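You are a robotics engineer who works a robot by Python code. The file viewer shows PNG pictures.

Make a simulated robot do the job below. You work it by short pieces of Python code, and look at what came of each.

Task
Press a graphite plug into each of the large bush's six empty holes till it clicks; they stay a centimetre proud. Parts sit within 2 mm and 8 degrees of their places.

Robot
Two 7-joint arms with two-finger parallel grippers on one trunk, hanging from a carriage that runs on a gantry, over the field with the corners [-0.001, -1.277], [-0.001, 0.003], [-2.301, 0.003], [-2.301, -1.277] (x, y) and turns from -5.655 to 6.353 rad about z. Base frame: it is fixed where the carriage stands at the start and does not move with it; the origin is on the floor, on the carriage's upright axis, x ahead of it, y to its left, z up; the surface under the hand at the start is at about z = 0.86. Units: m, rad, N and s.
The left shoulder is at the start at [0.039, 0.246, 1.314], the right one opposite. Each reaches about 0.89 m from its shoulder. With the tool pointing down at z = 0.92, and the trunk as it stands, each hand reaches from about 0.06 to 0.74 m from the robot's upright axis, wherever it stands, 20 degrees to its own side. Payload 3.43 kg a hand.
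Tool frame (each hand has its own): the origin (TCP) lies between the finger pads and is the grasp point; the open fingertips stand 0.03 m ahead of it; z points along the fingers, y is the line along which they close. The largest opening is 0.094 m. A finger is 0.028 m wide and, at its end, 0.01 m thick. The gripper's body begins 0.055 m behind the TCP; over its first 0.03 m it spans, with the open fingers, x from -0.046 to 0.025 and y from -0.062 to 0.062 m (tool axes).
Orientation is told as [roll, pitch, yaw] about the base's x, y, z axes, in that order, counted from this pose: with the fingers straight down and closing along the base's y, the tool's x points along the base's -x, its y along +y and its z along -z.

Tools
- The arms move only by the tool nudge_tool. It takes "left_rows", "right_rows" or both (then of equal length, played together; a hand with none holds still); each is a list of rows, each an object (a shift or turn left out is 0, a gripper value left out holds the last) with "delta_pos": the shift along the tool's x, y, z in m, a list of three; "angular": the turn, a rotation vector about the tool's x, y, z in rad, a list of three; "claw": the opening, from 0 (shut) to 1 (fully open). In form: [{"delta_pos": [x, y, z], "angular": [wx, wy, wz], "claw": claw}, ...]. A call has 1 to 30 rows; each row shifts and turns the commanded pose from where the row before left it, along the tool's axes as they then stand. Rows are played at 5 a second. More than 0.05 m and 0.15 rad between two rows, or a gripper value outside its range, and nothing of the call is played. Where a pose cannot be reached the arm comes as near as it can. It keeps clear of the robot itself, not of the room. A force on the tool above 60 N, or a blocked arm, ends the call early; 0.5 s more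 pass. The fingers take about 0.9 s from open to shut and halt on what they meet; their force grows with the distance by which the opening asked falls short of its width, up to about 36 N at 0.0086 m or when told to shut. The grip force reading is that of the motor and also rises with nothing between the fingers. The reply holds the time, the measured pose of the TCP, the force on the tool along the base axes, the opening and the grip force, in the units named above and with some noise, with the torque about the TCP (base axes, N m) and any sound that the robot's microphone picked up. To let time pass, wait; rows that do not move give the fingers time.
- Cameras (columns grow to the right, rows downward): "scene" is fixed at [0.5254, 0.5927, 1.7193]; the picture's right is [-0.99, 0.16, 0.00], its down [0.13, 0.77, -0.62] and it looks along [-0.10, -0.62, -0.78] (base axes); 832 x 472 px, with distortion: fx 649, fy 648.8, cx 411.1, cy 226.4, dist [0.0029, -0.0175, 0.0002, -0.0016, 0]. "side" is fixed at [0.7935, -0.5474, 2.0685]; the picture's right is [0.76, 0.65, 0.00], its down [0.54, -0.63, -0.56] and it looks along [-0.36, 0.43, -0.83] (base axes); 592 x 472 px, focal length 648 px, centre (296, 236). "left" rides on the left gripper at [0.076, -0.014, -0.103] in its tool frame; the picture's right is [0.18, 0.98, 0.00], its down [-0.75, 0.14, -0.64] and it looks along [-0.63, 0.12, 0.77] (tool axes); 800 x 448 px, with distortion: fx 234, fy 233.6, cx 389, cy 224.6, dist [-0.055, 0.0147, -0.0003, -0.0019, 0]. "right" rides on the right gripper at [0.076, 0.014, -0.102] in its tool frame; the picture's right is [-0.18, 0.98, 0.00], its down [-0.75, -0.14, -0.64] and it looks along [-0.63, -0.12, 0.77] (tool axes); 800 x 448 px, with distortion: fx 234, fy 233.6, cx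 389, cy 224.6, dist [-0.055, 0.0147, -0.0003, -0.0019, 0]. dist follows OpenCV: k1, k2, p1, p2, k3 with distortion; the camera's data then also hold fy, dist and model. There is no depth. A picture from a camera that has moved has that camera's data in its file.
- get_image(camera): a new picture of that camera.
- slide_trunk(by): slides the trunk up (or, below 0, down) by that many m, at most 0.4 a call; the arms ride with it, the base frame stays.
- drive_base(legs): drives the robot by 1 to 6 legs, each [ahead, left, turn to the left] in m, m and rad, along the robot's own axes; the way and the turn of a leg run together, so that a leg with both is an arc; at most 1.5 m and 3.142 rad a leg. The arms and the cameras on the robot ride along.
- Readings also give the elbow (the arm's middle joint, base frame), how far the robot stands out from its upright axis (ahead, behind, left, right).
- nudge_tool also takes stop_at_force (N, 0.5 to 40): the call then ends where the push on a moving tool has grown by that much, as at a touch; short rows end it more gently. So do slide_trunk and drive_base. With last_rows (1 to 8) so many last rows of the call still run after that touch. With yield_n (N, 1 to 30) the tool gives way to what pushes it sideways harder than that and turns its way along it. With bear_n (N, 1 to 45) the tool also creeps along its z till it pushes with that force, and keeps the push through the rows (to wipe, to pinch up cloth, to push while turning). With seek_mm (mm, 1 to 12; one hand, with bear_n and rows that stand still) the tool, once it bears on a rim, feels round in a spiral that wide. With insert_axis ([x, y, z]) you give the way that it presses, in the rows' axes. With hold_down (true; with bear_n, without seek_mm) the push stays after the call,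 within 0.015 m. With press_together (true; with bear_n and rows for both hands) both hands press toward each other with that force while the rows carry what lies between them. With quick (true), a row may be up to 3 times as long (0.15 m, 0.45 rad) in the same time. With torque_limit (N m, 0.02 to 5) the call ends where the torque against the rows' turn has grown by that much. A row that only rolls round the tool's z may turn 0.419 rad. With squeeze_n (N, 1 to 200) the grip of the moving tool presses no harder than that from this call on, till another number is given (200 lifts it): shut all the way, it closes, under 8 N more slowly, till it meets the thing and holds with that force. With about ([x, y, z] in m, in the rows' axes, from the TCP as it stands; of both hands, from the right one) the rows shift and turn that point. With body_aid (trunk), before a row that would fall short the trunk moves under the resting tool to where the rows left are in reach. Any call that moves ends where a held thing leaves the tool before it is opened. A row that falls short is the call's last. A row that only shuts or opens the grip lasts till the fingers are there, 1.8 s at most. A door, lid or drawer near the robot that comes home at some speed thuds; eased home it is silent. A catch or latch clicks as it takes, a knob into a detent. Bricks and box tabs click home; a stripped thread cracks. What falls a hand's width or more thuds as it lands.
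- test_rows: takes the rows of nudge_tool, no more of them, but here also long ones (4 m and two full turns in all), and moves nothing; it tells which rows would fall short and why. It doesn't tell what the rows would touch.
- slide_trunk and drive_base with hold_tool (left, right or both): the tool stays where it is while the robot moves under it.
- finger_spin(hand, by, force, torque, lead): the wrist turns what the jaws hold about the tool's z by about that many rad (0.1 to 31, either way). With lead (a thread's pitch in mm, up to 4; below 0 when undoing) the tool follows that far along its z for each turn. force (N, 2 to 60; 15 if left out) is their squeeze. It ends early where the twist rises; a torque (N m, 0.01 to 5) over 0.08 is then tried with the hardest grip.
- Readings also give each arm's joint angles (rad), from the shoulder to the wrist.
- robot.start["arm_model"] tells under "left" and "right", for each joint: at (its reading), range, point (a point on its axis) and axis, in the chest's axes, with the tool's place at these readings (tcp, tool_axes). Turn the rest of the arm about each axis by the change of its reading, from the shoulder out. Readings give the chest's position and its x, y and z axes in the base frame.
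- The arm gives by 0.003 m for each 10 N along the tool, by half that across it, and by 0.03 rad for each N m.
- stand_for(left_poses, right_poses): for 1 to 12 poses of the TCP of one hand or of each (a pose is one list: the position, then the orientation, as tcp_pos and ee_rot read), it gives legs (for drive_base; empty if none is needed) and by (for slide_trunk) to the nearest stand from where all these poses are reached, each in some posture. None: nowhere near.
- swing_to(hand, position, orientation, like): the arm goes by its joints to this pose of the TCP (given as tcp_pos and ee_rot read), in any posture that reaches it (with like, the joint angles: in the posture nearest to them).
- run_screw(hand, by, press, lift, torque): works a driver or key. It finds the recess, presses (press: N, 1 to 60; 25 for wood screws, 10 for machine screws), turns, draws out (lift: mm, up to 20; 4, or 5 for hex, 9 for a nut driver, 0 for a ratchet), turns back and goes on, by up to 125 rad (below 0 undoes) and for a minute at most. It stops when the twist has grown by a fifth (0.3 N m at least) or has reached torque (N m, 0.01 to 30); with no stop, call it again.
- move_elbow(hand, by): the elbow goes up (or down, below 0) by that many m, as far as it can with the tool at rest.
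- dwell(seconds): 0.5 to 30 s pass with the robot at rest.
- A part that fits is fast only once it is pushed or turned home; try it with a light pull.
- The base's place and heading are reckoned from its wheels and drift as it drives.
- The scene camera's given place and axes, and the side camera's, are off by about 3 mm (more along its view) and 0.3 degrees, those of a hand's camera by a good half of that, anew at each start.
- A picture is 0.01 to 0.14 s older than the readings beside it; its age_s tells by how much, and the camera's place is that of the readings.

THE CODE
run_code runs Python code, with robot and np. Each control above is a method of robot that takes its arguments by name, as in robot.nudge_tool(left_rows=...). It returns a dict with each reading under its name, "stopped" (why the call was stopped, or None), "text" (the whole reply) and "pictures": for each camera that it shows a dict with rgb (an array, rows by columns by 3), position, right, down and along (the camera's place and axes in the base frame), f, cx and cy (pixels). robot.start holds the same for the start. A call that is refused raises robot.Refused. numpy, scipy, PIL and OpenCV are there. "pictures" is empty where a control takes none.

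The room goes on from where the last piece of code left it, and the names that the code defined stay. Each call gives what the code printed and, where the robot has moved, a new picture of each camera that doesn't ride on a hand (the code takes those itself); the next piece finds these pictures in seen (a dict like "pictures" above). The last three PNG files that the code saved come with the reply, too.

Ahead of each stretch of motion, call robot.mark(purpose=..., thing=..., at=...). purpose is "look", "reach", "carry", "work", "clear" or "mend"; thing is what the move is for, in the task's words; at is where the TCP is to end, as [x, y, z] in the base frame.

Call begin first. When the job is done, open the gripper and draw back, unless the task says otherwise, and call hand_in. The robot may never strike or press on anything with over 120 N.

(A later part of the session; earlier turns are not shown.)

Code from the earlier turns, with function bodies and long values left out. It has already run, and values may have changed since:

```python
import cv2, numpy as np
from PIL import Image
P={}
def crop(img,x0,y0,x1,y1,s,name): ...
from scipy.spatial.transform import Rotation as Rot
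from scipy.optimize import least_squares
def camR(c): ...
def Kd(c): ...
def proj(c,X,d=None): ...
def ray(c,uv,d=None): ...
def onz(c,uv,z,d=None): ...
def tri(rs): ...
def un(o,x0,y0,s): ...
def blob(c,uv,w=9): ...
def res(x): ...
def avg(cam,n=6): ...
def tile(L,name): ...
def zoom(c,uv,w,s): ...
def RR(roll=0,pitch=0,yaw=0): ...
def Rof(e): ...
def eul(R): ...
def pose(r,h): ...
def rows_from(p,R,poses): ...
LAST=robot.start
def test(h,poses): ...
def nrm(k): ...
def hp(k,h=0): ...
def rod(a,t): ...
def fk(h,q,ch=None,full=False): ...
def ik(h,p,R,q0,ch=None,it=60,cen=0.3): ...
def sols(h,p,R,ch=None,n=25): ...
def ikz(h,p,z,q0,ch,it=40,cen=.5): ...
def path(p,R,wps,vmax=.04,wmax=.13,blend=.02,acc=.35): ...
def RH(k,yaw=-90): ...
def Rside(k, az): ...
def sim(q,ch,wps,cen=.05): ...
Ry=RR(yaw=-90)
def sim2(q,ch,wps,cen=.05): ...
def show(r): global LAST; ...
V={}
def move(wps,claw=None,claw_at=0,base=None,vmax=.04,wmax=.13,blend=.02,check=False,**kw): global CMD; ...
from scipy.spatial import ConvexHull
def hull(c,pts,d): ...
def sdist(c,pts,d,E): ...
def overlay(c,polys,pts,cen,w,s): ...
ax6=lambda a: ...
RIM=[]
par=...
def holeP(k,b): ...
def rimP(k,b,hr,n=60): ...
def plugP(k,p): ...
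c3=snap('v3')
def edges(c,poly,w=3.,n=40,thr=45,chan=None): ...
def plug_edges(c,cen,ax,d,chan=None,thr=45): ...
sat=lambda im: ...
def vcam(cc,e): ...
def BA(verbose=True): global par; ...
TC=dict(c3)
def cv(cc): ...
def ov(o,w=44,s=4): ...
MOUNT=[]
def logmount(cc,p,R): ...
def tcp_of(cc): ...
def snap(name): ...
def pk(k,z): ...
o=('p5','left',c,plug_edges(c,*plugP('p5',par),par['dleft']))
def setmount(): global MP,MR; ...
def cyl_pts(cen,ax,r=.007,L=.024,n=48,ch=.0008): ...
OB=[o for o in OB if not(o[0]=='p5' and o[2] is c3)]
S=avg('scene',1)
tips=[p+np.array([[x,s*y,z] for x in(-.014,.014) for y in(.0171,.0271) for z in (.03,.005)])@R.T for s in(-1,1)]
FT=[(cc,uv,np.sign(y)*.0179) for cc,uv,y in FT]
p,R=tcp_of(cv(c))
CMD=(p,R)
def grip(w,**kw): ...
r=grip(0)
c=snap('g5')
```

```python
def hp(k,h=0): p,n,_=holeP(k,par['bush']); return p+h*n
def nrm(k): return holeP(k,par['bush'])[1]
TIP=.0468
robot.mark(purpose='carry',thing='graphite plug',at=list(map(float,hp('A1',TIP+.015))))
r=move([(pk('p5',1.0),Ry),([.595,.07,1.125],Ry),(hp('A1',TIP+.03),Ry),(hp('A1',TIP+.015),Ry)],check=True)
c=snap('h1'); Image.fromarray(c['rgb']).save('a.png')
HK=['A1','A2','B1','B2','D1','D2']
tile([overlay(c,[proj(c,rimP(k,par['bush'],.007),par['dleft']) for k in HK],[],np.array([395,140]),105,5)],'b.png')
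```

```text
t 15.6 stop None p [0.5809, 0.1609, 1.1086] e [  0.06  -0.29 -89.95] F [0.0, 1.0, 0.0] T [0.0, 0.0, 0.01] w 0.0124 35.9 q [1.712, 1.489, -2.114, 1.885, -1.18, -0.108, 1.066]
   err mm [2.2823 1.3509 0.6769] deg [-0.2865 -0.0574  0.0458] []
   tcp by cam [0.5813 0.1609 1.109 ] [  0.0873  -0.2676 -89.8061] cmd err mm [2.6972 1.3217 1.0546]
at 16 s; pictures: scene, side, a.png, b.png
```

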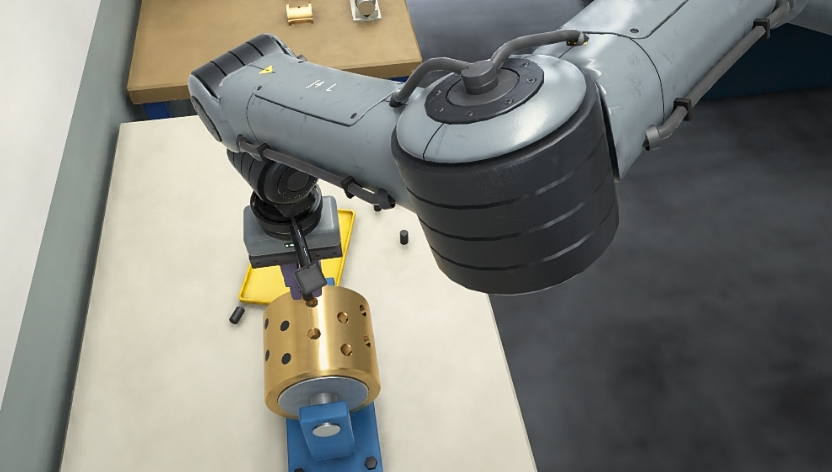

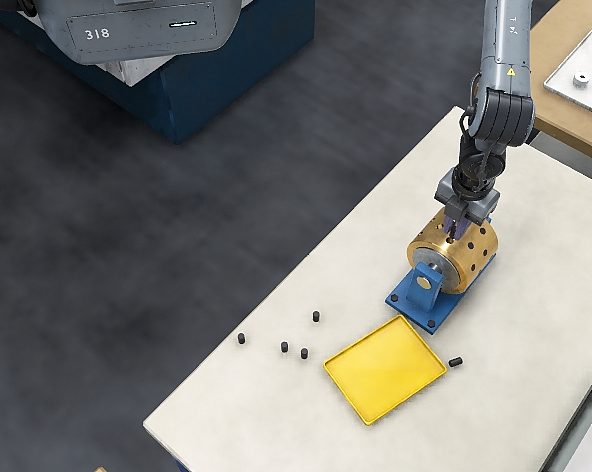

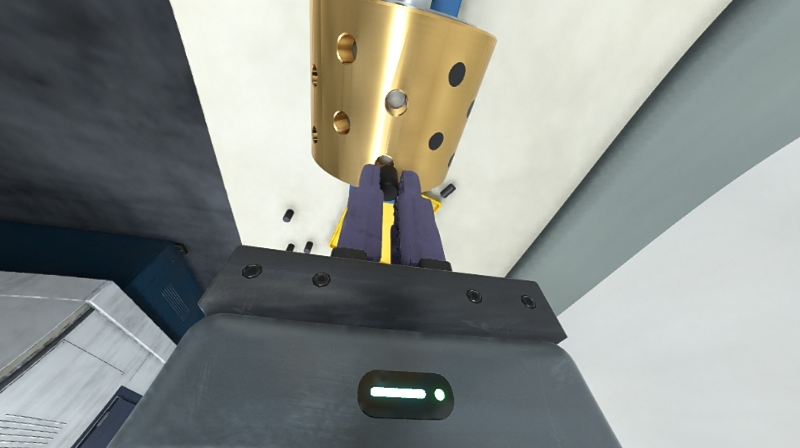

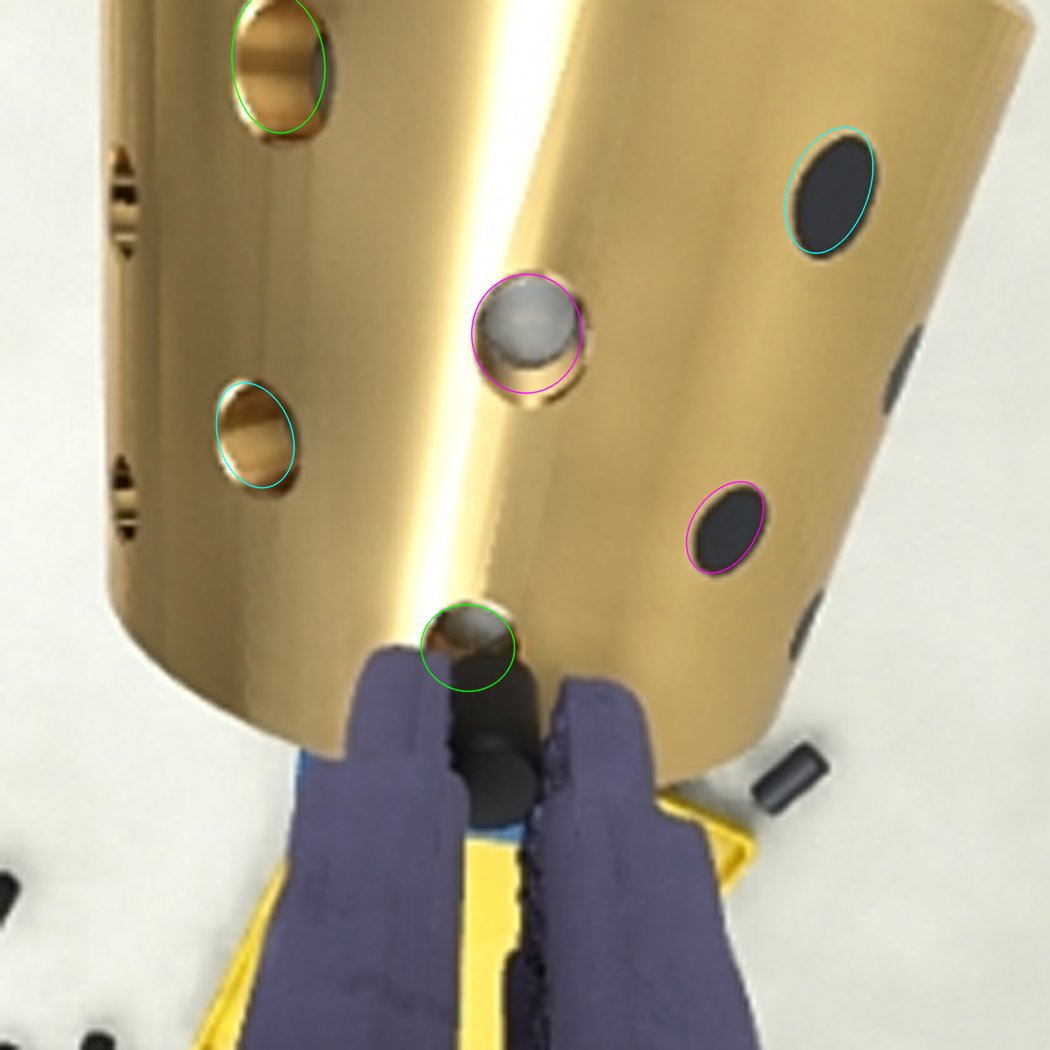

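```python
def rim_edges(cc,k):
    poly=hull(cv(cc),rimP(k,par['bush'],par['hr'][1]),par['dleft'])[0]
    for it in range(3):
        E=edges(cc,poly,w=3.5 if it==0 else 2); eq=ConvexHull(poly).equations
        if len(E)<5: return E
        poly=poly+least_squares(lambda s:((E-s)@eq[:,:2].T+eq[:,2]).max(1),[0,0],loss='soft_l1',f_scale=.5).x
    return E
for k in ['D1','D2']: RIM.append((k,'left',c,rim_edges(c,k)))
U=lambda L,x0,y0,s:np.array(list(un(dict(enumerate(L)),x0,y0,s).values()))
RIM.append(('A2','left',c,U([(533,269),(472,338),(594,335),(530,407),(575,385)],290,35,5)))
RIM.append(('B1','left',c,U([(248,377),(213,425),(301,455),(268,498),(291,487)],290,35,5)))
setmount(); BA()
def held(cc,tipz,showit=True):
    T=dict(TC); T['rgb']=cc['rgb']; L=par['L'][0]; x=np.zeros(3)
    def pts(x):
        a=np.array([x[2],0,1]); return cyl_pts(np.array([x[0],x[1],tipz])-a*L/2,a,.0069,L)
    for it in range(3):
        poly=hull(T,pts(x),par['dleft'])[0]; E=edges(T,poly,w=2.5,n=70,thr=25)
        v0,v1=poly[:,1].min(),poly[:,1].max()
        E=E[((E[:,1]<v0+15)&(E[:,0]>383))|((E[:,1]>v1-4)&(E[:,0]>384)&(E[:,0]<393))]
        x=least_squares(lambda x:np.r_[sdist(T,pts(x),par['dleft'],E),x[2]/.05],x,loss='soft_l1',f_scale=.4,x_scale=[1e-3,1e-3,.05]).x
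    print('   held tip x,y mm',x[:2]*1e3,'tilt deg',round(np.degrees(x[2]),1),len(E))
    return np.array([x[0],x[1],tipz]),overlay(T,[hull(T,pts(x),par['dleft'])[0]],E,np.array([388,178]),32,8)
t1,i1=held(V['g5'],TIP); t2,i2=held(c,TIP)
tile([i1,i2,overlay(c,[proj(cv(c),rimP('A1',par['bush'],par['hr'][0]),par['dleft'])],[],np.array([388,170]),32,8)],'a.png')
p,R=tcp_of(cv(c)); print(p,(p+R@t2-hp('A1'))*1e3)
```

```text
[('rimA2left', 2.8)]
zt [0.8578] +- [0.0014]
L [0.0247] +- [0.0001]
r [0.0069] +- [0.0001]
tray [0.0044] +- [0.0005]
a6 [1.0521] +- [0.012]
bush [ 0.5789  0.1924  0.9765 -0.0009  0.0035  0.0699  0.022 ] +- [0.0005 0.0007 0.0013 0.0024 0.0039 0.0002 0.0001]
fx [0.0131] +- [0.0008]
hr [0.008  0.0068] +- [0.0001 0.0001]
bias [-0.1001 -0.0904 -0.0932 -0.152 ] +- [0.0622 0.0626 0.0797 0.0744]
dscene [-0.0001  0.0025 -0.0017  0.0012 -0.0008  0.0016] +- [0.0012 0.0019 0.0019 0.0018 0.0012 0.0017]
dside [ 0.0006 -0.     -0.0006 -0.0004  0.0008  0.0004] +- [0.0019 0.0018 0.0022 0.0015 0.0015 0.0014]
dleft [ 0.0012 -0.0011  0.0021  0.0002 -0.0005 -0.0011] +- [0.0003 0.0008 0.001  0.0013 0.0014 0.0014]
dright [ 0.0005  0.0001  0.0018  0.0001 -0.0003  0.0024] +- [0.0011 0.001  0.0015 0.0018 0.0018 0.0021]
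p1 [ 0.3498 -0.1915] +- [0.0007 0.0009]
p2 [ 0.4282 -0.1495] +- [0.0006 0.0008]
p3 [ 0.4676 -0.135 ] +- [0.0006 0.0008]
p4 [ 0.4336 -0.0565] +- [0.0006 0.0007]
p5 [ 0.62   -0.0356] +- [0.0005 0.0007]
p5old [ 0.6237 -0.0963] +- [0.0005 0.0008]
p6 [0.7064 0.0463] +- [0.0006 0.0008]
ev2 [ 0.0005  0.0002  0.0006 -0.0003  0.0001  0.0002] +- [0.0005 0.0004 0.0006 0.0013 0.0013 0.0011]
er0 [ 0.0001  0.0002 -0.0001  0.0004  0.     -0.0008] +- [0.0007 0.0007 0.0007 0.0015 0.0014 0.0016]
el0 [-0.0002 -0.0001  0.0001  0.0005  0.0003  0.0003] +- [0.0006 0.0006 0.0006 0.0013 0.0013 0.0012]
ev1 [ 0.     -0.0001 -0.0001 -0.0004  0.      0.    ] +- [0.0006 0.0006 0.0007 0.0012 0.0012 0.0013]
ev3 [ 0.0004  0.0002  0.0006 -0.0002  0.      0.0004] +- [0.0005 0.0004 0.0006 0.0012 0.0013 0.0011]
ev4 [ 0.0002 -0.0002 -0.0009  0.0004 -0.0014 -0.0004] +- [0.0005 0.0004 0.0006 0.0013 0.0016 0.001 ]
eh1 [-0.0001  0.     -0.0005 -0.     -0.0002  0.0005] +- [0.0005 0.0005 0.0007 0.0014 0.0014 0.0015]
   held tip x,y mm [ 0.4508 -0.3866] tilt deg -0.2 25
   held tip x,y mm [ 0.9094 -0.4159] tilt deg 4.7 21
[0.5812 0.1608 1.1085] [ 2.2534  2.1127 15.2972]
at 16 s; pictures: a.png
```

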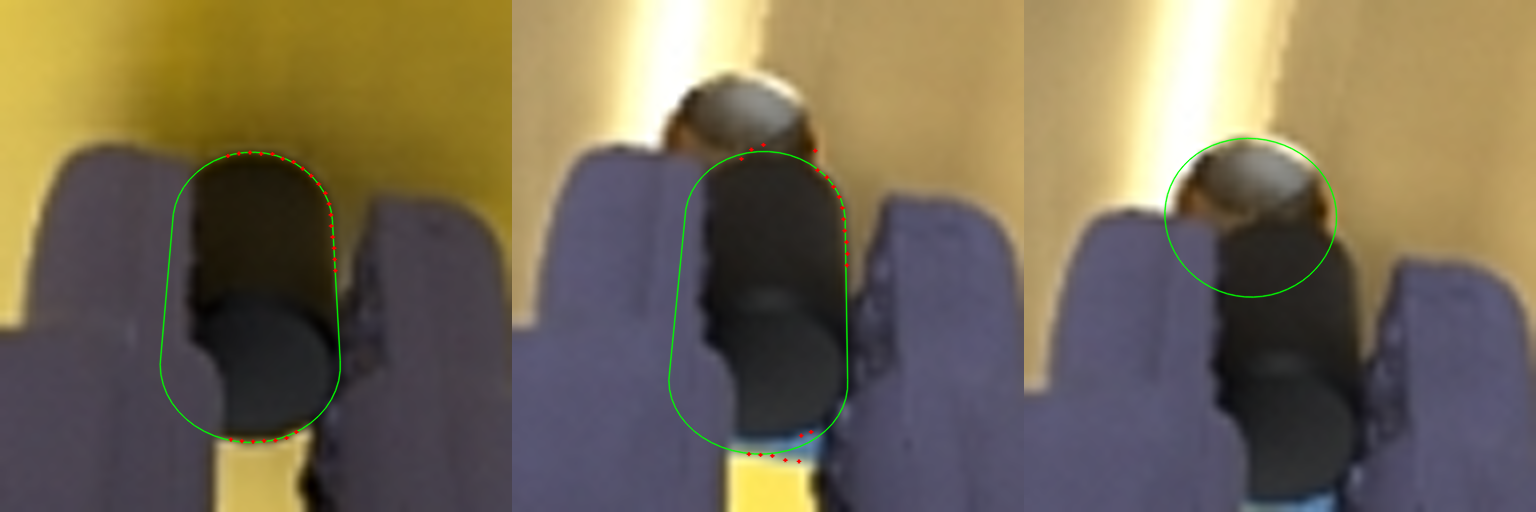

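```python
tip=t1
def at(k,h,R): return (hp(k,h)-R@tip,R)
def rel(k,cc):
    p,R=tcp_of(cv(cc)); _,n,ay=holeP(k,par['bush']); d=p+R@tip-hp(k); o=np.array([d@np.cross(ay,n),d@ay,d@n])*1e3; print('   tip rel hole (tang,axial,out) mm',o); return o
robot.mark(purpose='work',thing='graphite plug into the bush hole',at=list(map(float,at('A1',-.015,Ry)[0])))
CMD=tcp_of(cv(c))
r=move([at('A1',.003,Ry)],vmax=.015)
c=snap('h1b'); o=rel('A1',c)
if np.hypot(o[0],o[1])<1.0:
    r=move([at('A1',-.016,Ry)],vmax=.004,stop_at_force=10); print(r['text'][-400:])
    c=snap('h1c'); o=rel('A1',c)
crop(c['rgb'],330,110,450,230,8,'a.png')
```

```text
t 16.7 stop None p [0.5775, 0.1586, 1.0957] e [ -0.46   0.23 -90.36] F [0.4, 0.3, 0.4] T [0.02, 0.0, 0.0] w 0.0124 36.4 q [1.679, 1.466, -2.126, 1.878, -1.147, -0.117, 1.07]
   err mm [-1.489  -0.3637 -0.5104] deg [ 0.2306  0.4577 -0.3545] []
   tcp by cam [0.5758 0.1587 1.0967] [ -0.2125   0.326  -90.2646] cmd err mm [-3.2177 -0.2415  0.5072]
   tip rel hole (tang,axial,out) mm [-3.3862  0.0245  3.524 ]
at 17 s; pictures: scene, side, a.png
```

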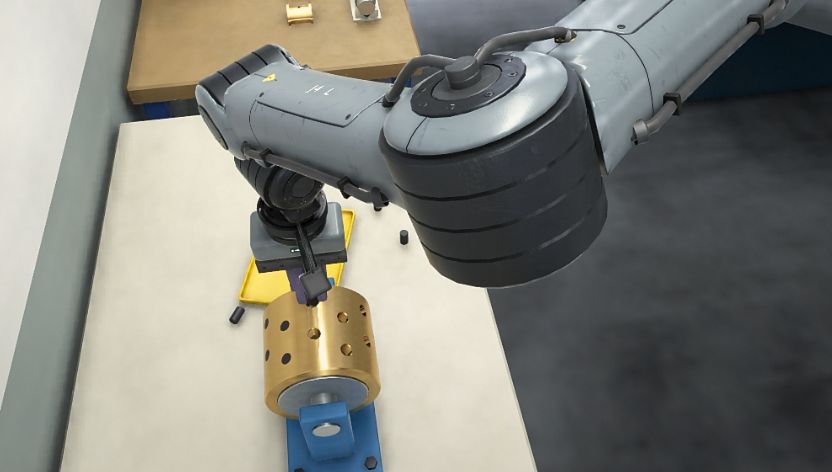

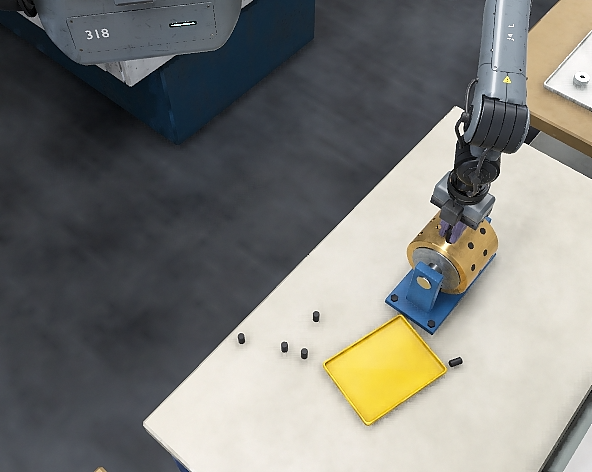

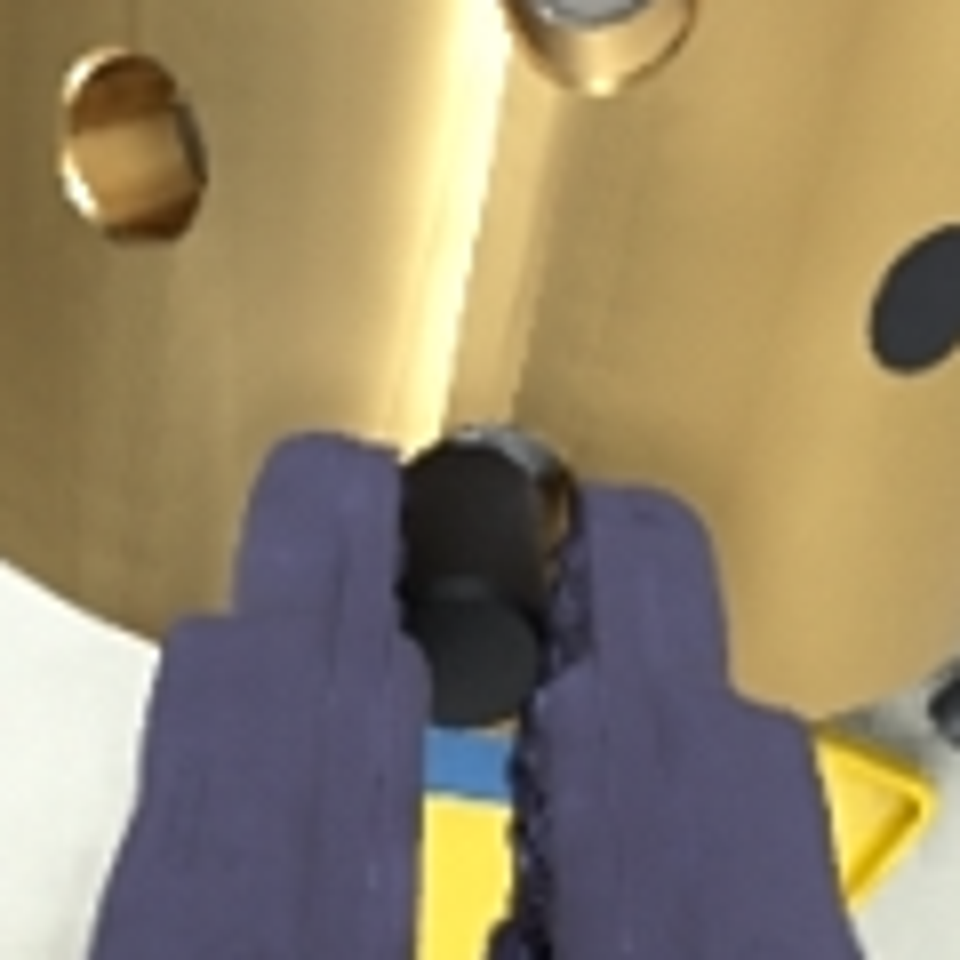

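```python
ch=np.r_[-0.0009,0,1.4937,-0.694]
for nm,q in [('v1',[2.096, 0.353, -2.29, 1.286, -1.206, 0.611, 2.438]),('v2',[1.285, 0.508, -2.161, 0.995, -0.813, 0.148, 1.318]),('v3',[1.285, 0.508, -2.161, 0.997, -0.813, 0.147, 1.319]),('v4',[1.265, 0.641, -2.169, 1.105, -0.764, 0.091, 1.269]),('g5',[1.234, 0.63, -2.162, 1.0725, -0.741, 0.095, 1.267]),('h1',[1.712, 1.489, -2.114, 1.885, -1.18, -0.108, 1.066]),('h1b',[1.679, 1.466, -2.126, 1.878, -1.147, -0.117, 1.07])]:
    p,R,J,_=fk('left',q,ch,True); pc,Rc=tcp_of(V[nm]); print(nm,p,np.degrees(eul(R)),(pc-p)*1e3,np.degrees(Rot.from_matrix(Rc@R.T).as_rotvec()))
print(J)
def locate(cc,ks=('D1','D2')):
    Es={k:rim_edges(cc,k) for k in ks}; Es={k:E for k,E in Es.items() if len(E)>15}
    f=lambda e:np.concatenate([sdist(vcam(cc,e),rimP(k,par['bush'],par['hr'][1]),par['dleft'],E)/.3/np.sqrt(len(E)/5) for k,E in Es.items()]+[e/np.array([.0007]*3+[.0015]*3)])
    par['e'+cc['id']]=least_squares(f,np.zeros(6),loss='soft_l1',x_scale=1e-3).x; print('   view corr',par['e'+cc['id']]*1e3,list(Es))
    return Es
Es=locate(c); rel('A1',c)
```

```text
v1 [ 0.6042 -0.2143  1.3214] [ -0.04    -0.1554 -39.7847] [-0.3058  1.1764  1.3328] [ 0.0939 -0.047   0.034 ]
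v2 [ 0.6221 -0.0963  0.9354] [ -0.028   -0.1989 -89.9872] [-1.5353  0.0998 -0.9055] [0.024  0.0364 0.0679]
v3 [ 0.6214 -0.0965  0.9353] [ -0.0517  -0.1925 -90.0122] [-0.6163  0.1463 -0.419 ] [-0.01   -0.0264  0.1249]
v4 [ 0.6214 -0.0375  0.9214] [  0.0301   0.1971 -90.3897] [0.0022 0.9827 1.6262] [ 0.0033 -0.0441  0.0241]
g5 [ 0.6203 -0.0365  0.9097] [  0.0281  -0.2394 -89.8554] [-1.0264  0.81   -0.884 ] [ 0.0025 -0.0567  0.0053]
h1 [0.5812 0.1607 1.1078] [ -0.0405  -0.1994 -89.936 ] [0.0838 0.1556 1.2198] [-0.0794 -0.1184  0.0884]
h1b [0.5765 0.159  1.0949] [ -0.403    0.3349 -90.4256] [-0.6876 -0.2424  1.8008] [-0.0101 -0.1904  0.1599]
[[ 0.3065 -0.0229  0.2783 -0.3227  0.1264 -0.1673  0.    ]
 [-0.2551  0.3538 -0.29   -0.2289 -0.2351 -0.09   -0.    ]
 [ 0.3021 -0.0265  0.275   0.025  -0.0022  0.0007 -0.    ]
 [-0.6396 -0.083  -0.716  -0.2947 -0.8739 -0.4736  0.007 ]
 [-0.7687  0.0691 -0.698   0.317  -0.4711  0.8807 -0.0059]
 [ 0.      0.9942 -0.0113 -0.9015  0.1201  0.0084  1.    ]]
   view corr [ 0.2647  0.4748 -0.3051  0.4359 -0.1022 -0.1151] ['D1', 'D2']
   tip rel hole (tang,axial,out) mm [-3.1164  0.5634  3.1867]
at 17 s; pictures: none, as the robot has not moved
```

```python
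def shift(d,**kw):
    return move([(CMD[0]+np.array(d),CMD[1])],**kw)
def hv(k,t,a,o):
    _,n,ay=holeP(k,par['bush']); return (t*np.cross(ay,n)+a*ay+o*n)*1e-3
r=shift(hv('A1',2.9,-.4,-1.5),vmax=.01)
c=snap('h1c'); locate(c); o=rel('A1',c)
if np.hypot(o[0],o[1])<1.2:
    r=shift(hv('A1',0,0,-16),vmax=.004,stop_at_force=10); print(r['text'][:200],r['text'][-200:])
    c=snap('h1d'); locate(c); o=rel('A1',c)
crop(c['rgb'],330,110,450,230,8,'a.png')
```

```text
t 17.4 stop None p [0.5796, 0.158, 1.0941] e [ -0.34   0.17 -90.24] F [-0.2, -0.1, 0.3] T [-0.02, 0.02, -0.03] w 0.0124 35.8 q [1.676, 1.461, -2.126, 1.869, -1.14, -0.115, 1.07]
   err mm [-2.2938 -0.5612 -0.6204] deg [ 0.1726  0.3434 -0.2403] []
   tcp by cam [0.5784 0.1585 1.0938] [ -0.2495   0.1247 -90.175 ] cmd err mm [-3.4718 -0.0791 -0.9461]
   view corr [ 0.3548 -0.2657  0.5987 -0.37   -0.3897  0.1751] ['D1', 'D2']
   tip rel hole (tang,axial,out) mm [-0.3485 -0.697   1.1999]
t 19.0 stop None p [0.5797, 0.1582, 1.0802] e [ -0.34   0.17 -90.24] F [-0.5, -0.2, 2.8] T [0.03, 0.02, 0.0] w 0.0124 36.6 q [1.639, 1.44, -2.138, 1.843, -1.089, -0.119, 1.063]
   err mm [-2.2491 -0.3612  1.4795] deg [ 0.1726  0.3434 -0.2403] []
clock: 19.0
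left_tcp_pos: [0.5797, 0.1582, 1.0802]
left_ee_rot: [-0.006, 0.003, -1.575]
left_ft_force: [-0.5, -0.2, 2.8]
left_wrist_torque: [0.03, 0.02, 0.0]
left_grip_width: 0.0124
left_grasp_force:  ing: [-0.0022, 0.0026, -0.693]
stands out: [0.444, 0.094, 0.647, 0.504]
chest position: [-0.0009, 0.0001, 1.494]
chest axes: [[0.7687, -0.6396, 0.0], [0.6396, 0.7687, 0.0001], [-0.0001, -0.0001, 1.0]]
   tcp by cam [0.5795 0.1588 1.0804] [ -0.1537   0.149  -90.2642] cmd err mm [-2.4735  0.2428  1.6447]
   view corr [-0.3815  0.0988 -0.1989 -0.0847  0.2586  0.4434] ['D1', 'D2']
   tip rel hole (tang,axial,out) mm [ -0.0786   0.0562 -13.0383]
at 19 s; pictures: scene, side, a.png
```

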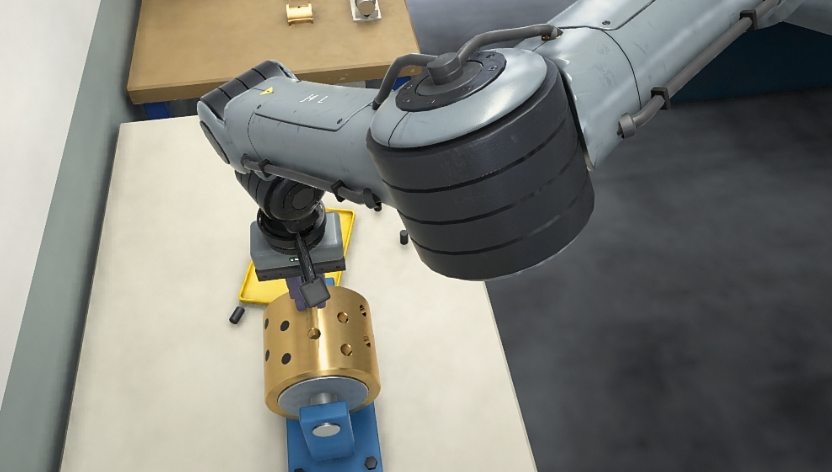

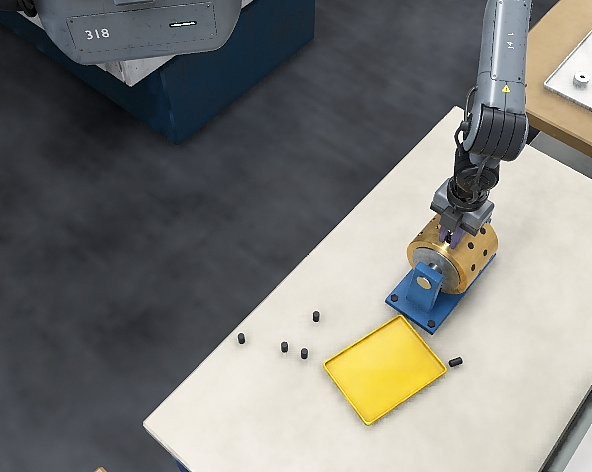

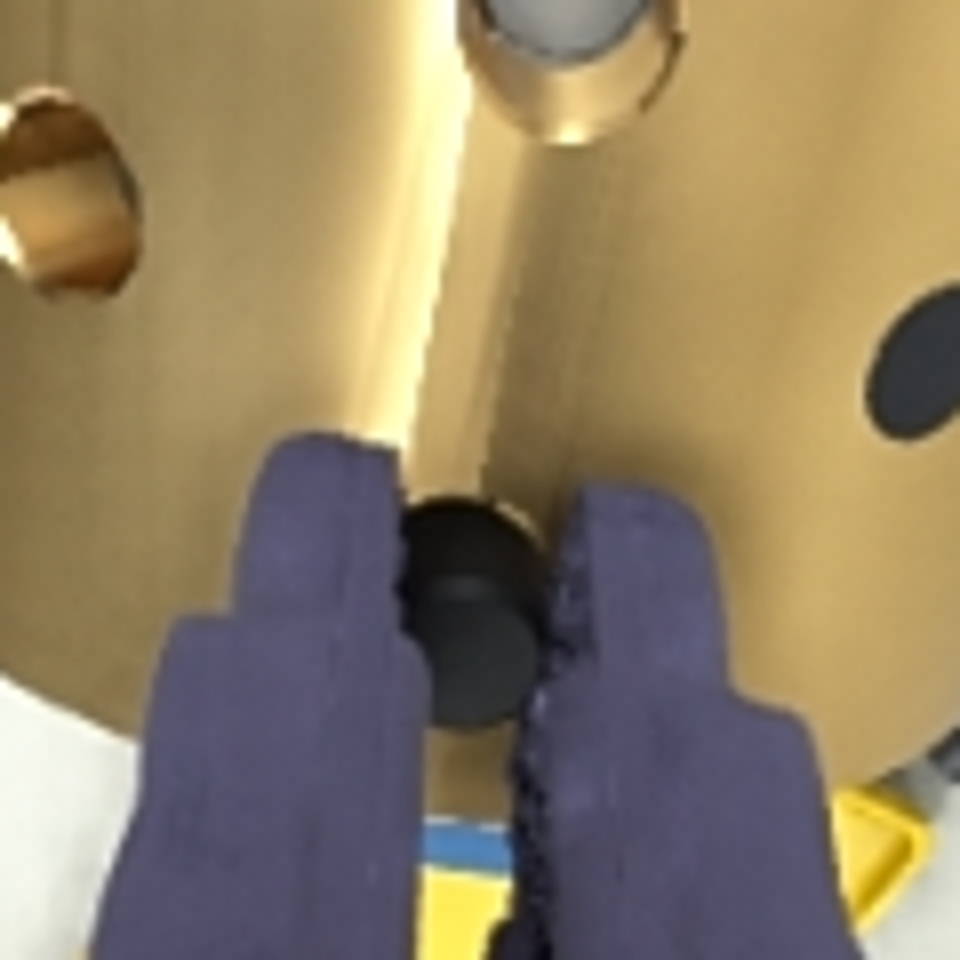

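```python
KN=set(robot.start.keys())
def show(r):
    global LAST
    LAST=r
    print('t',r['clock'],'stop',r['stopped'],'p',r['left_tcp_pos'],'e',np.round(np.degrees(r['left_ee_rot']),2),'F',r['left_ft_force'],'T',r['left_wrist_torque'],'w',r['left_grip_width'],r['left_grasp_force'],'q',r['left_joint angles'])
    ex=[l for l in r['text'].split('\n') if l.split(':')[0] not in KN and not l.startswith('right') and 'joints allow' not in l]
    if ex: print('   >>',ex)
    return r
r=shift(hv('A1',0,0,-7),vmax=.0015,stop_at_force=22)
c=snap('h1e'); locate(c); o=rel('A1',c); crop(c['rgb'],330,110,450,230,8,'a.png')
```

```text
t 21.6 stop stopped in row 8 (left hand): the force on the tool changed by as much as was asked; the commanded pose now lies on the row's line, as far along as the tool got p [0.5803, 0.1578, 1.0783] e [ -0.23   0.29 -90.24] F [-0.2, 2.3, 1.3] T [-0.02, -0.04, 0.02] w 0.0124 36.0 q [1.63, 1.44, -2.133, 1.845, -1.087, -0.124, 1.063]
   >> ['heard: snap', "stopped in row 8 (left hand): the force on the tool changed by as much as was asked; the commanded pose now lies on the row's line, as far along as the tool got"]
   err mm [-1.6733 -0.7611  6.5794] deg [ 0.287   0.2286 -0.2403] ['heard: snap']
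   tcp by cam [0.5778 0.1597 1.079 ] [ -0.0872   0.16   -90.2238] cmd err mm [-2.4518  1.9326  0.6669]
   view corr [ 0.6568 -0.363   0.1057 -0.3629 -0.3065  0.251 ] ['D1', 'D2']
   tip rel hole (tang,axial,out) mm [ -0.5478   0.487  -14.1026]
at 22 s; pictures: scene, side, a.png
```

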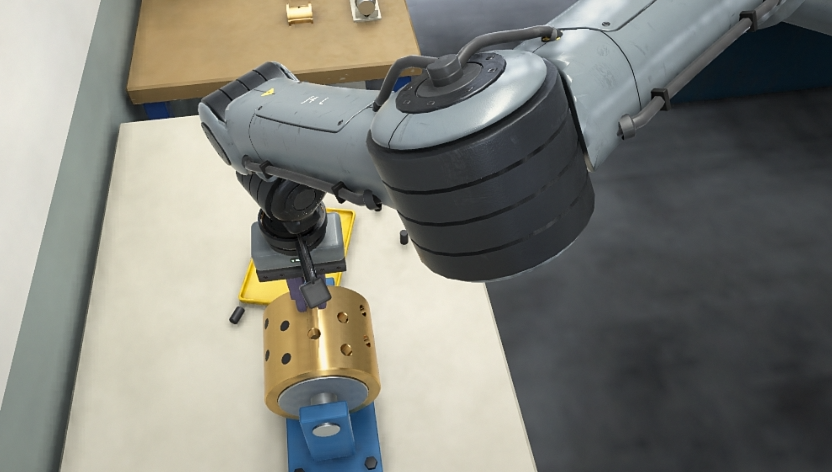

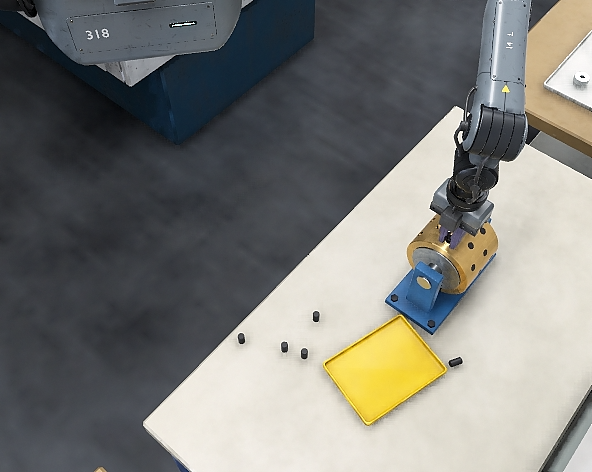

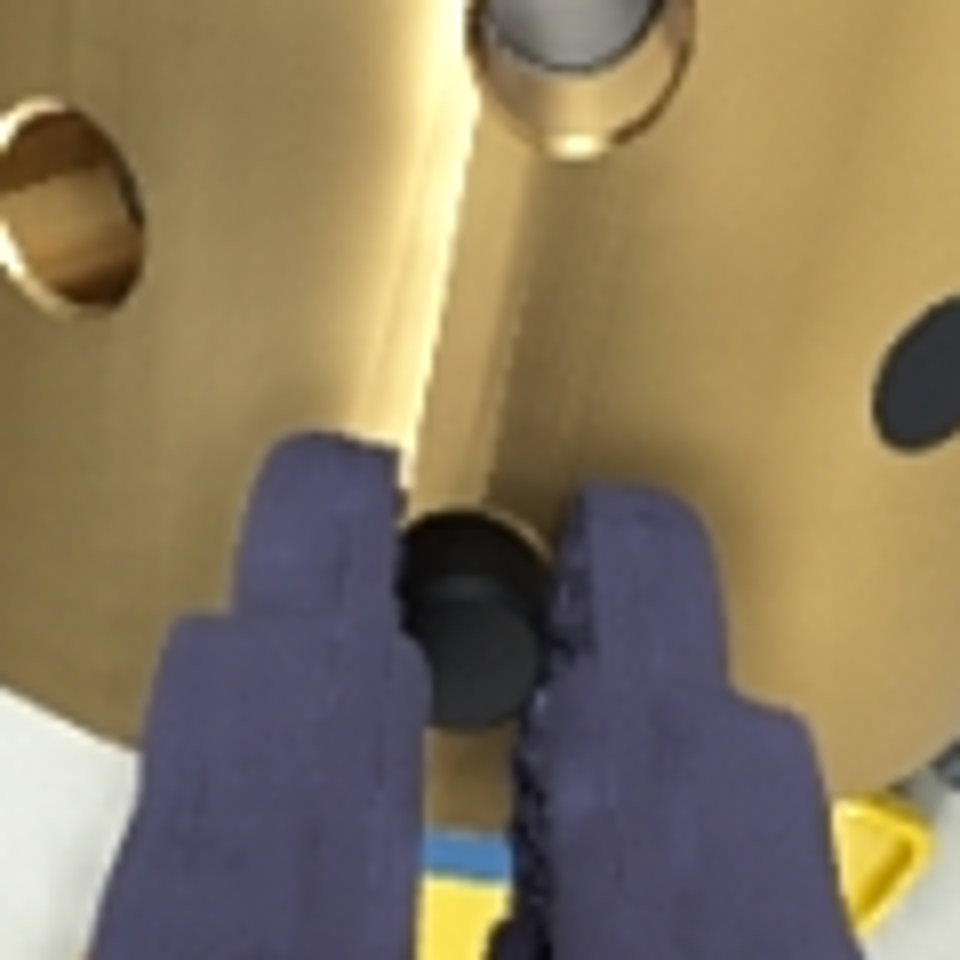

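```python
def pull(k,mm=2.2):
    global CMD
    p,R=CMD; d=hv(k,0,0,mm)
    rows=rows_from(p,R,[(p+d/2,R),(p+d,R)])+[{},{},{}]
    r=show(robot.nudge_tool(left_rows=rows)); CMD=(p+d,R)
    f=np.array(r.get('left_mean force',r['left_ft_force']))@nrm(k); print('   pull force',round(f,1)); return f
f=pull('A1')
if f<-2:
    robot.mark(purpose='clear',thing='graphite plug',at=list(map(float,at('A1',.02,Ry)[0])))
    grip(.028)
    c=snap('h1f'); crop(c['rgb'],330,110,450,230,8,'a.png')
```

```text
t 22.6 stop None p [0.5803, 0.1578, 1.0783] e [ -0.34   0.17 -90.24] F [-0.5, 2.6, -5.0] T [-0.05, -0.08, 0.04] w 0.0124 36.0 q [1.63, 1.44, -2.131, 1.843, -1.087, -0.12, 1.063]
   >> ['left_mean force: [0.18, 2.44, -5.6]']
   pull force -5.6
t 24.2 stop None p [0.5804, 0.1576, 1.0784] e [ -0.23   0.11 -90.24] F [-0.1, -0.3, -0.9] T [0.0, 0.04, 0.03] w 0.0284 0.2 q [1.628, 1.442, -2.129, 1.845, -1.086, -0.12, 1.061]
   >> ['left_mean force: [-0.2, 0.25, 0.42]']
   tcp by cam [0.5792 0.159  1.0787] [ -0.1337   0.0261 -90.265 ] cmd err mm [-1.0831  1.1835 -1.7673]
at 24 s; pictures: scene, side, a.png
```

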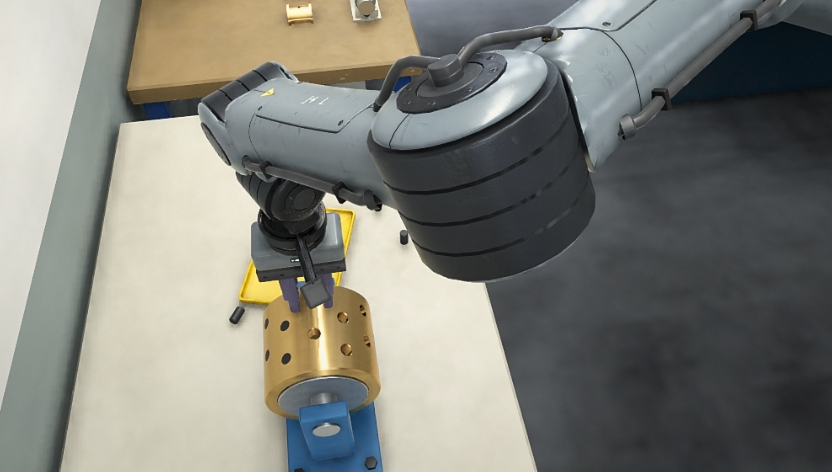

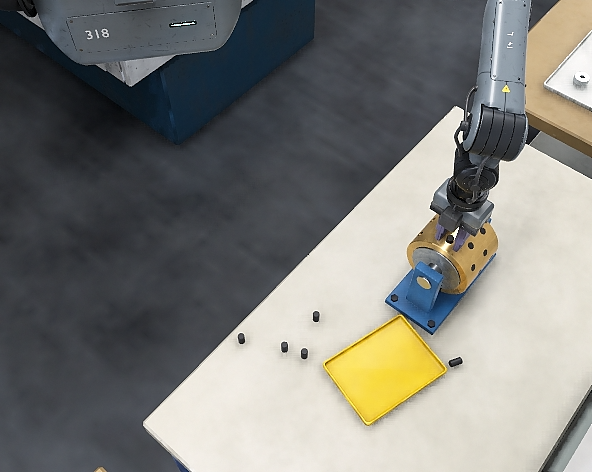

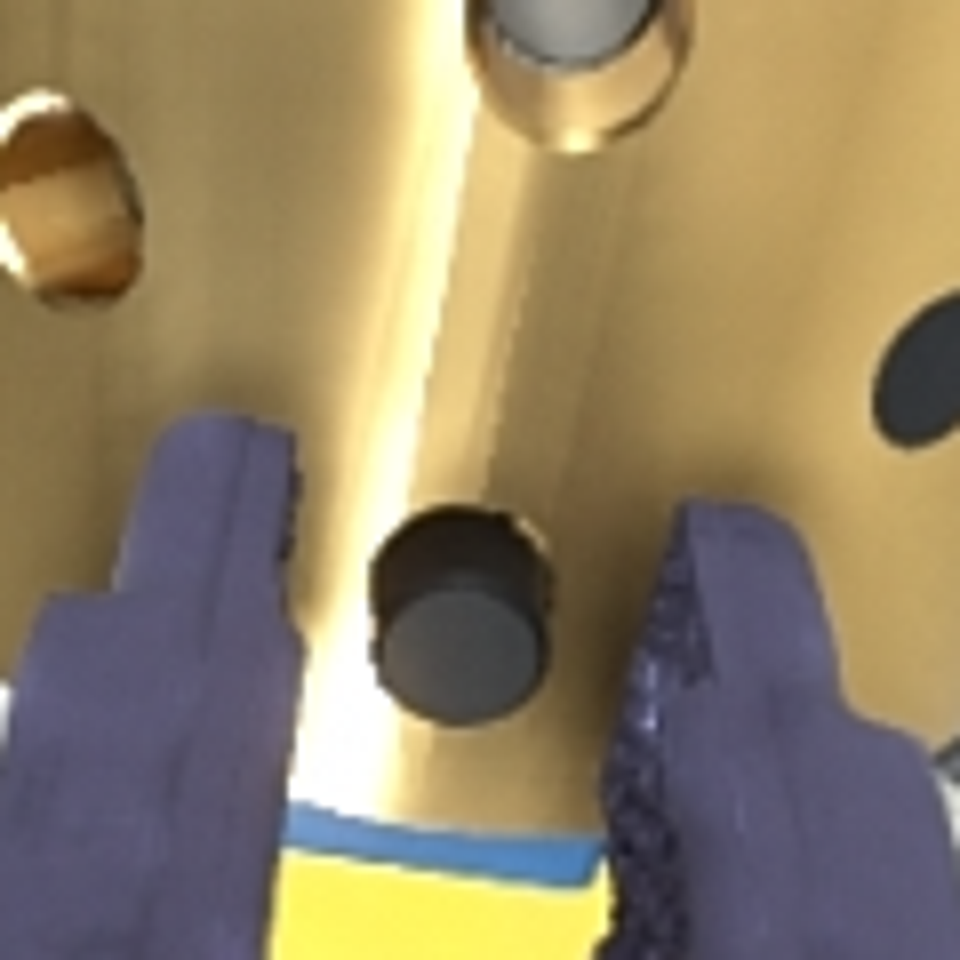

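```python
def chest(r):
    a=np.array(r['chest axes']); return np.r_[r['chest position'],np.arctan2(a[0][1],a[0][0])]
def est(cc=None):
    L=[pose(LAST,'left'),fk('left',LAST['left_joint angles'],chest(LAST))]+([tcp_of(cc)] if cc is not None else [])
    return np.mean([l[0] for l in L],0),Rot.from_matrix([l[1] for l in L]).mean().as_matrix()
setmount(); CMD=est(c)
a6=ax6(par['a6'][0]); R6=RR(yaw=np.degrees(par['a6'][0])-180); g6=pk('p6',0)+.0185*a6
robot.mark(purpose='reach',thing='lying graphite plug',at=[float(g6[0]),float(g6[1]),.8897])
r=move([(CMD[0]+[0,0,.04],Ry),(g6+[0,0,1.08],R6),(g6+[0,0,.912],R6)],claw=.032,claw_at=3,blend=.015,check=True)
c=snap('v6'); Image.fromarray(c['rgb']).save('a.png')
o=('p6','left',c,plug_edges(c,*plugP('p6',par),par['dleft'])); tile([ov(o,60,8)],'b.png')
```

```text
t 27.1 stop None p [0.7166, 0.0604, 0.9132] e [  -0.11   -0.17 -119.58] F [0.5, -0.4, -0.2] T [0.02, -0.01, 0.0] w 0.032 0.1 q [1.136, 0.649, -2.129, 0.648, -0.747, 0.365, 0.442]
   err mm [ 0.9812 -1.9976  1.2   ] deg [-0.0927  0.1846  0.1438] []
   tcp by cam [0.7158 0.0632 0.9128] [  -0.2052   -0.0811 -119.5922] cmd err mm [0.2207 0.808  0.7578]
at 27 s; pictures: scene, side, a.png, b.png
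```

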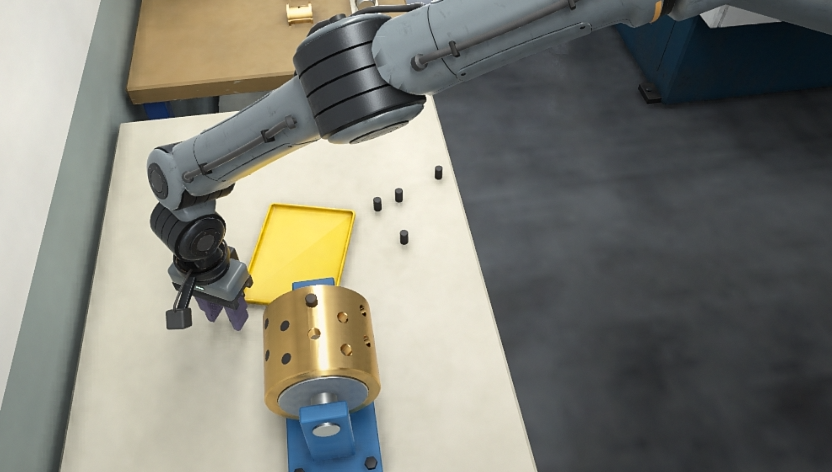

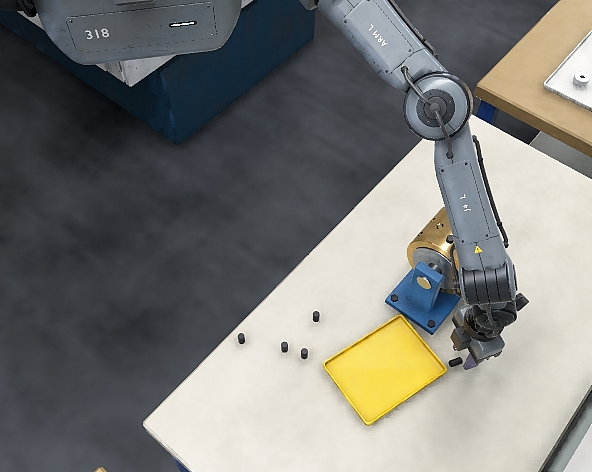

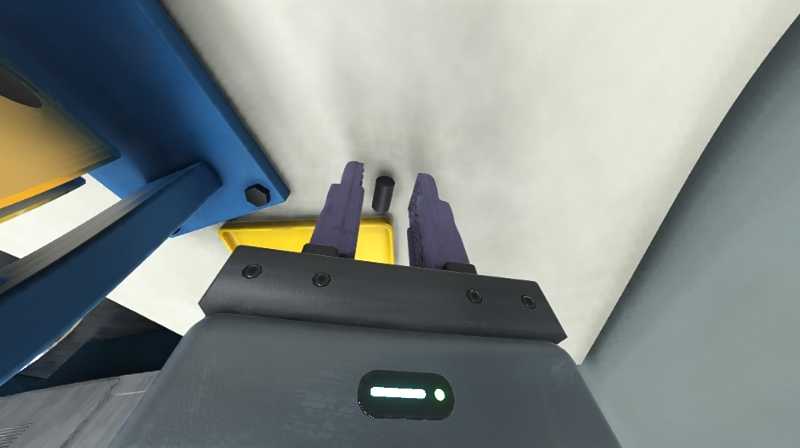

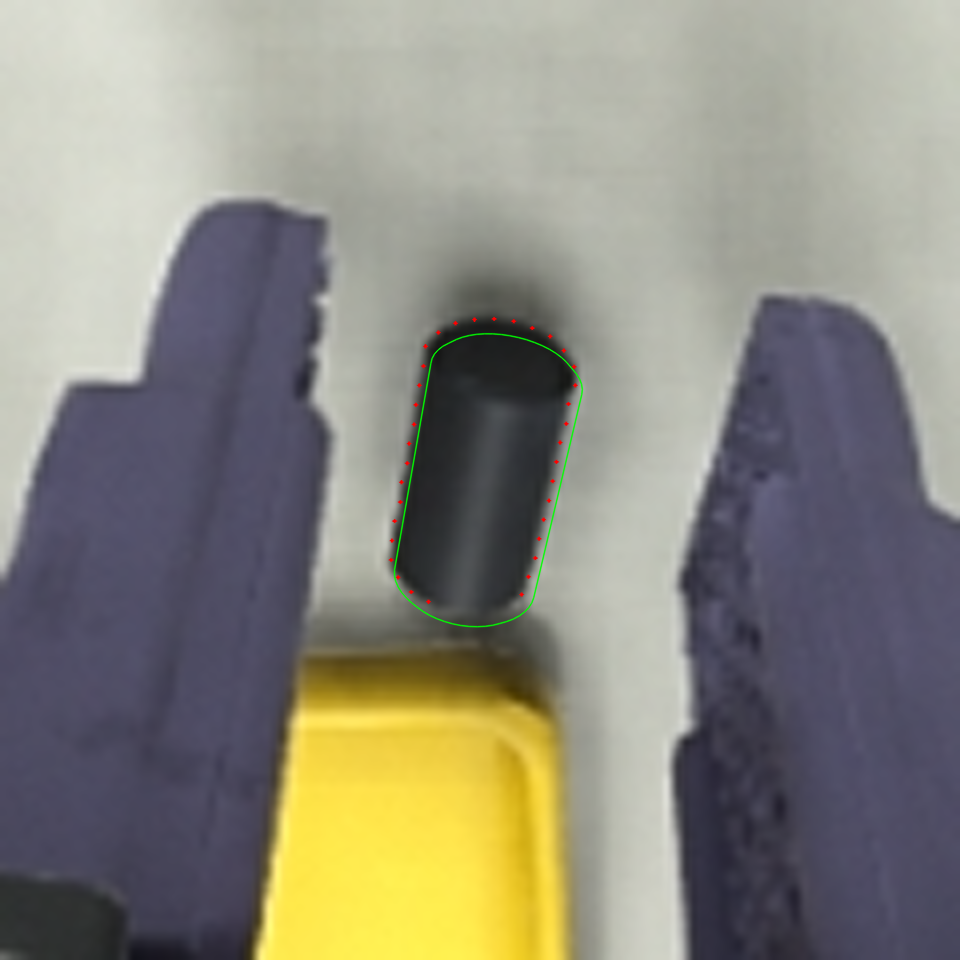

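```python
def fuse(cc):
    p,R=est(cc); M=R@MR; cc.update(position=p+R@MP,right=M[:,0],down=M[:,1],along=M[:,2]); return cc
def snap(name):
    cc=robot.get_image(camera='left')['pictures']['left']; cc['id']=name; V[name]=cc; logmount(cc,*pose(LAST,'left')); fuse(cc)
    p,R=tcp_of(cc); print('   tcp',p,np.degrees(eul(R)),'cmd err mm',(p-CMD[0])*1e3); return cc
fuse(c)
def find(cc,k):
    cen,ax=plugP(k,par); E=plug_edges(cc,cen,ax,par['dleft'])
    if len(E)<20: print('   plug not found',len(E)); return None
    s=least_squares(lambda x:sdist(cc,cyl_pts(cen+[x[0],x[1],0],ax,par['r'][0],par['L'][0]),par['dleft'],E),[0,0],loss='soft_l1',f_scale=.4,x_scale=1e-3)
    rms=np.sqrt(np.mean(s.fun**2)); print('   plug offset mm',s.x*1e3,'rms',round(rms,2),len(E))
    return None if rms>.8 else cen+[s.x[0],s.x[1],0]
q6=find(c,'p6'); p,R=tcp_of(c); print(p,R.T@(q6-p))
g=q6+.0183*a6; g[2]=.8897
r=shift(g-p,vmax=.006,stop_at_force=4)
c=snap('v6b'); q6=find(c,'p6'); p,R=tcp_of(c); t6=R.T@(q6-p); print(t6)
if abs(t6[0]+.0183)<.001 and abs(t6[1])<.002 and r['stopped'] is None:
    grip(0); c=snap('g6')
crop(c['rgb'],330,140,450,260,8,'a.png'); D=avg('side',1); crop(D['rgb'],425,325,505,395,12,'b.png')
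```

```text
plug offset mm [-0.0129  0.0808] rms 0.19 35
[0.7157 0.0616 0.9126] [-0.0177 -0.0004  0.0479]
t 28.8 stop None p [0.715, 0.0635, 0.8904] e [  -0.06   -0.17 -119.46] F [-0.1, -0.7, 0.0] T [0.01, 0.01, 0.0] w 0.032 0.0 q [1.061, 0.564, -2.159, 0.478, -0.703, 0.449, 0.445]
   err mm [-0.4367  0.4385  1.3091] deg [-0.1212  0.1347  0.2584] []
   tcp [0.7154 0.0639 0.8907] [  -0.1008   -0.1026 -119.4114] cmd err mm [-0.0022  0.872   1.5852]
   plug offset mm [-0.0898  0.2431] rms 0.17 28
[-0.0195  0.0007  0.026 ]
at 29 s; pictures: scene, side, a.png, b.png
```

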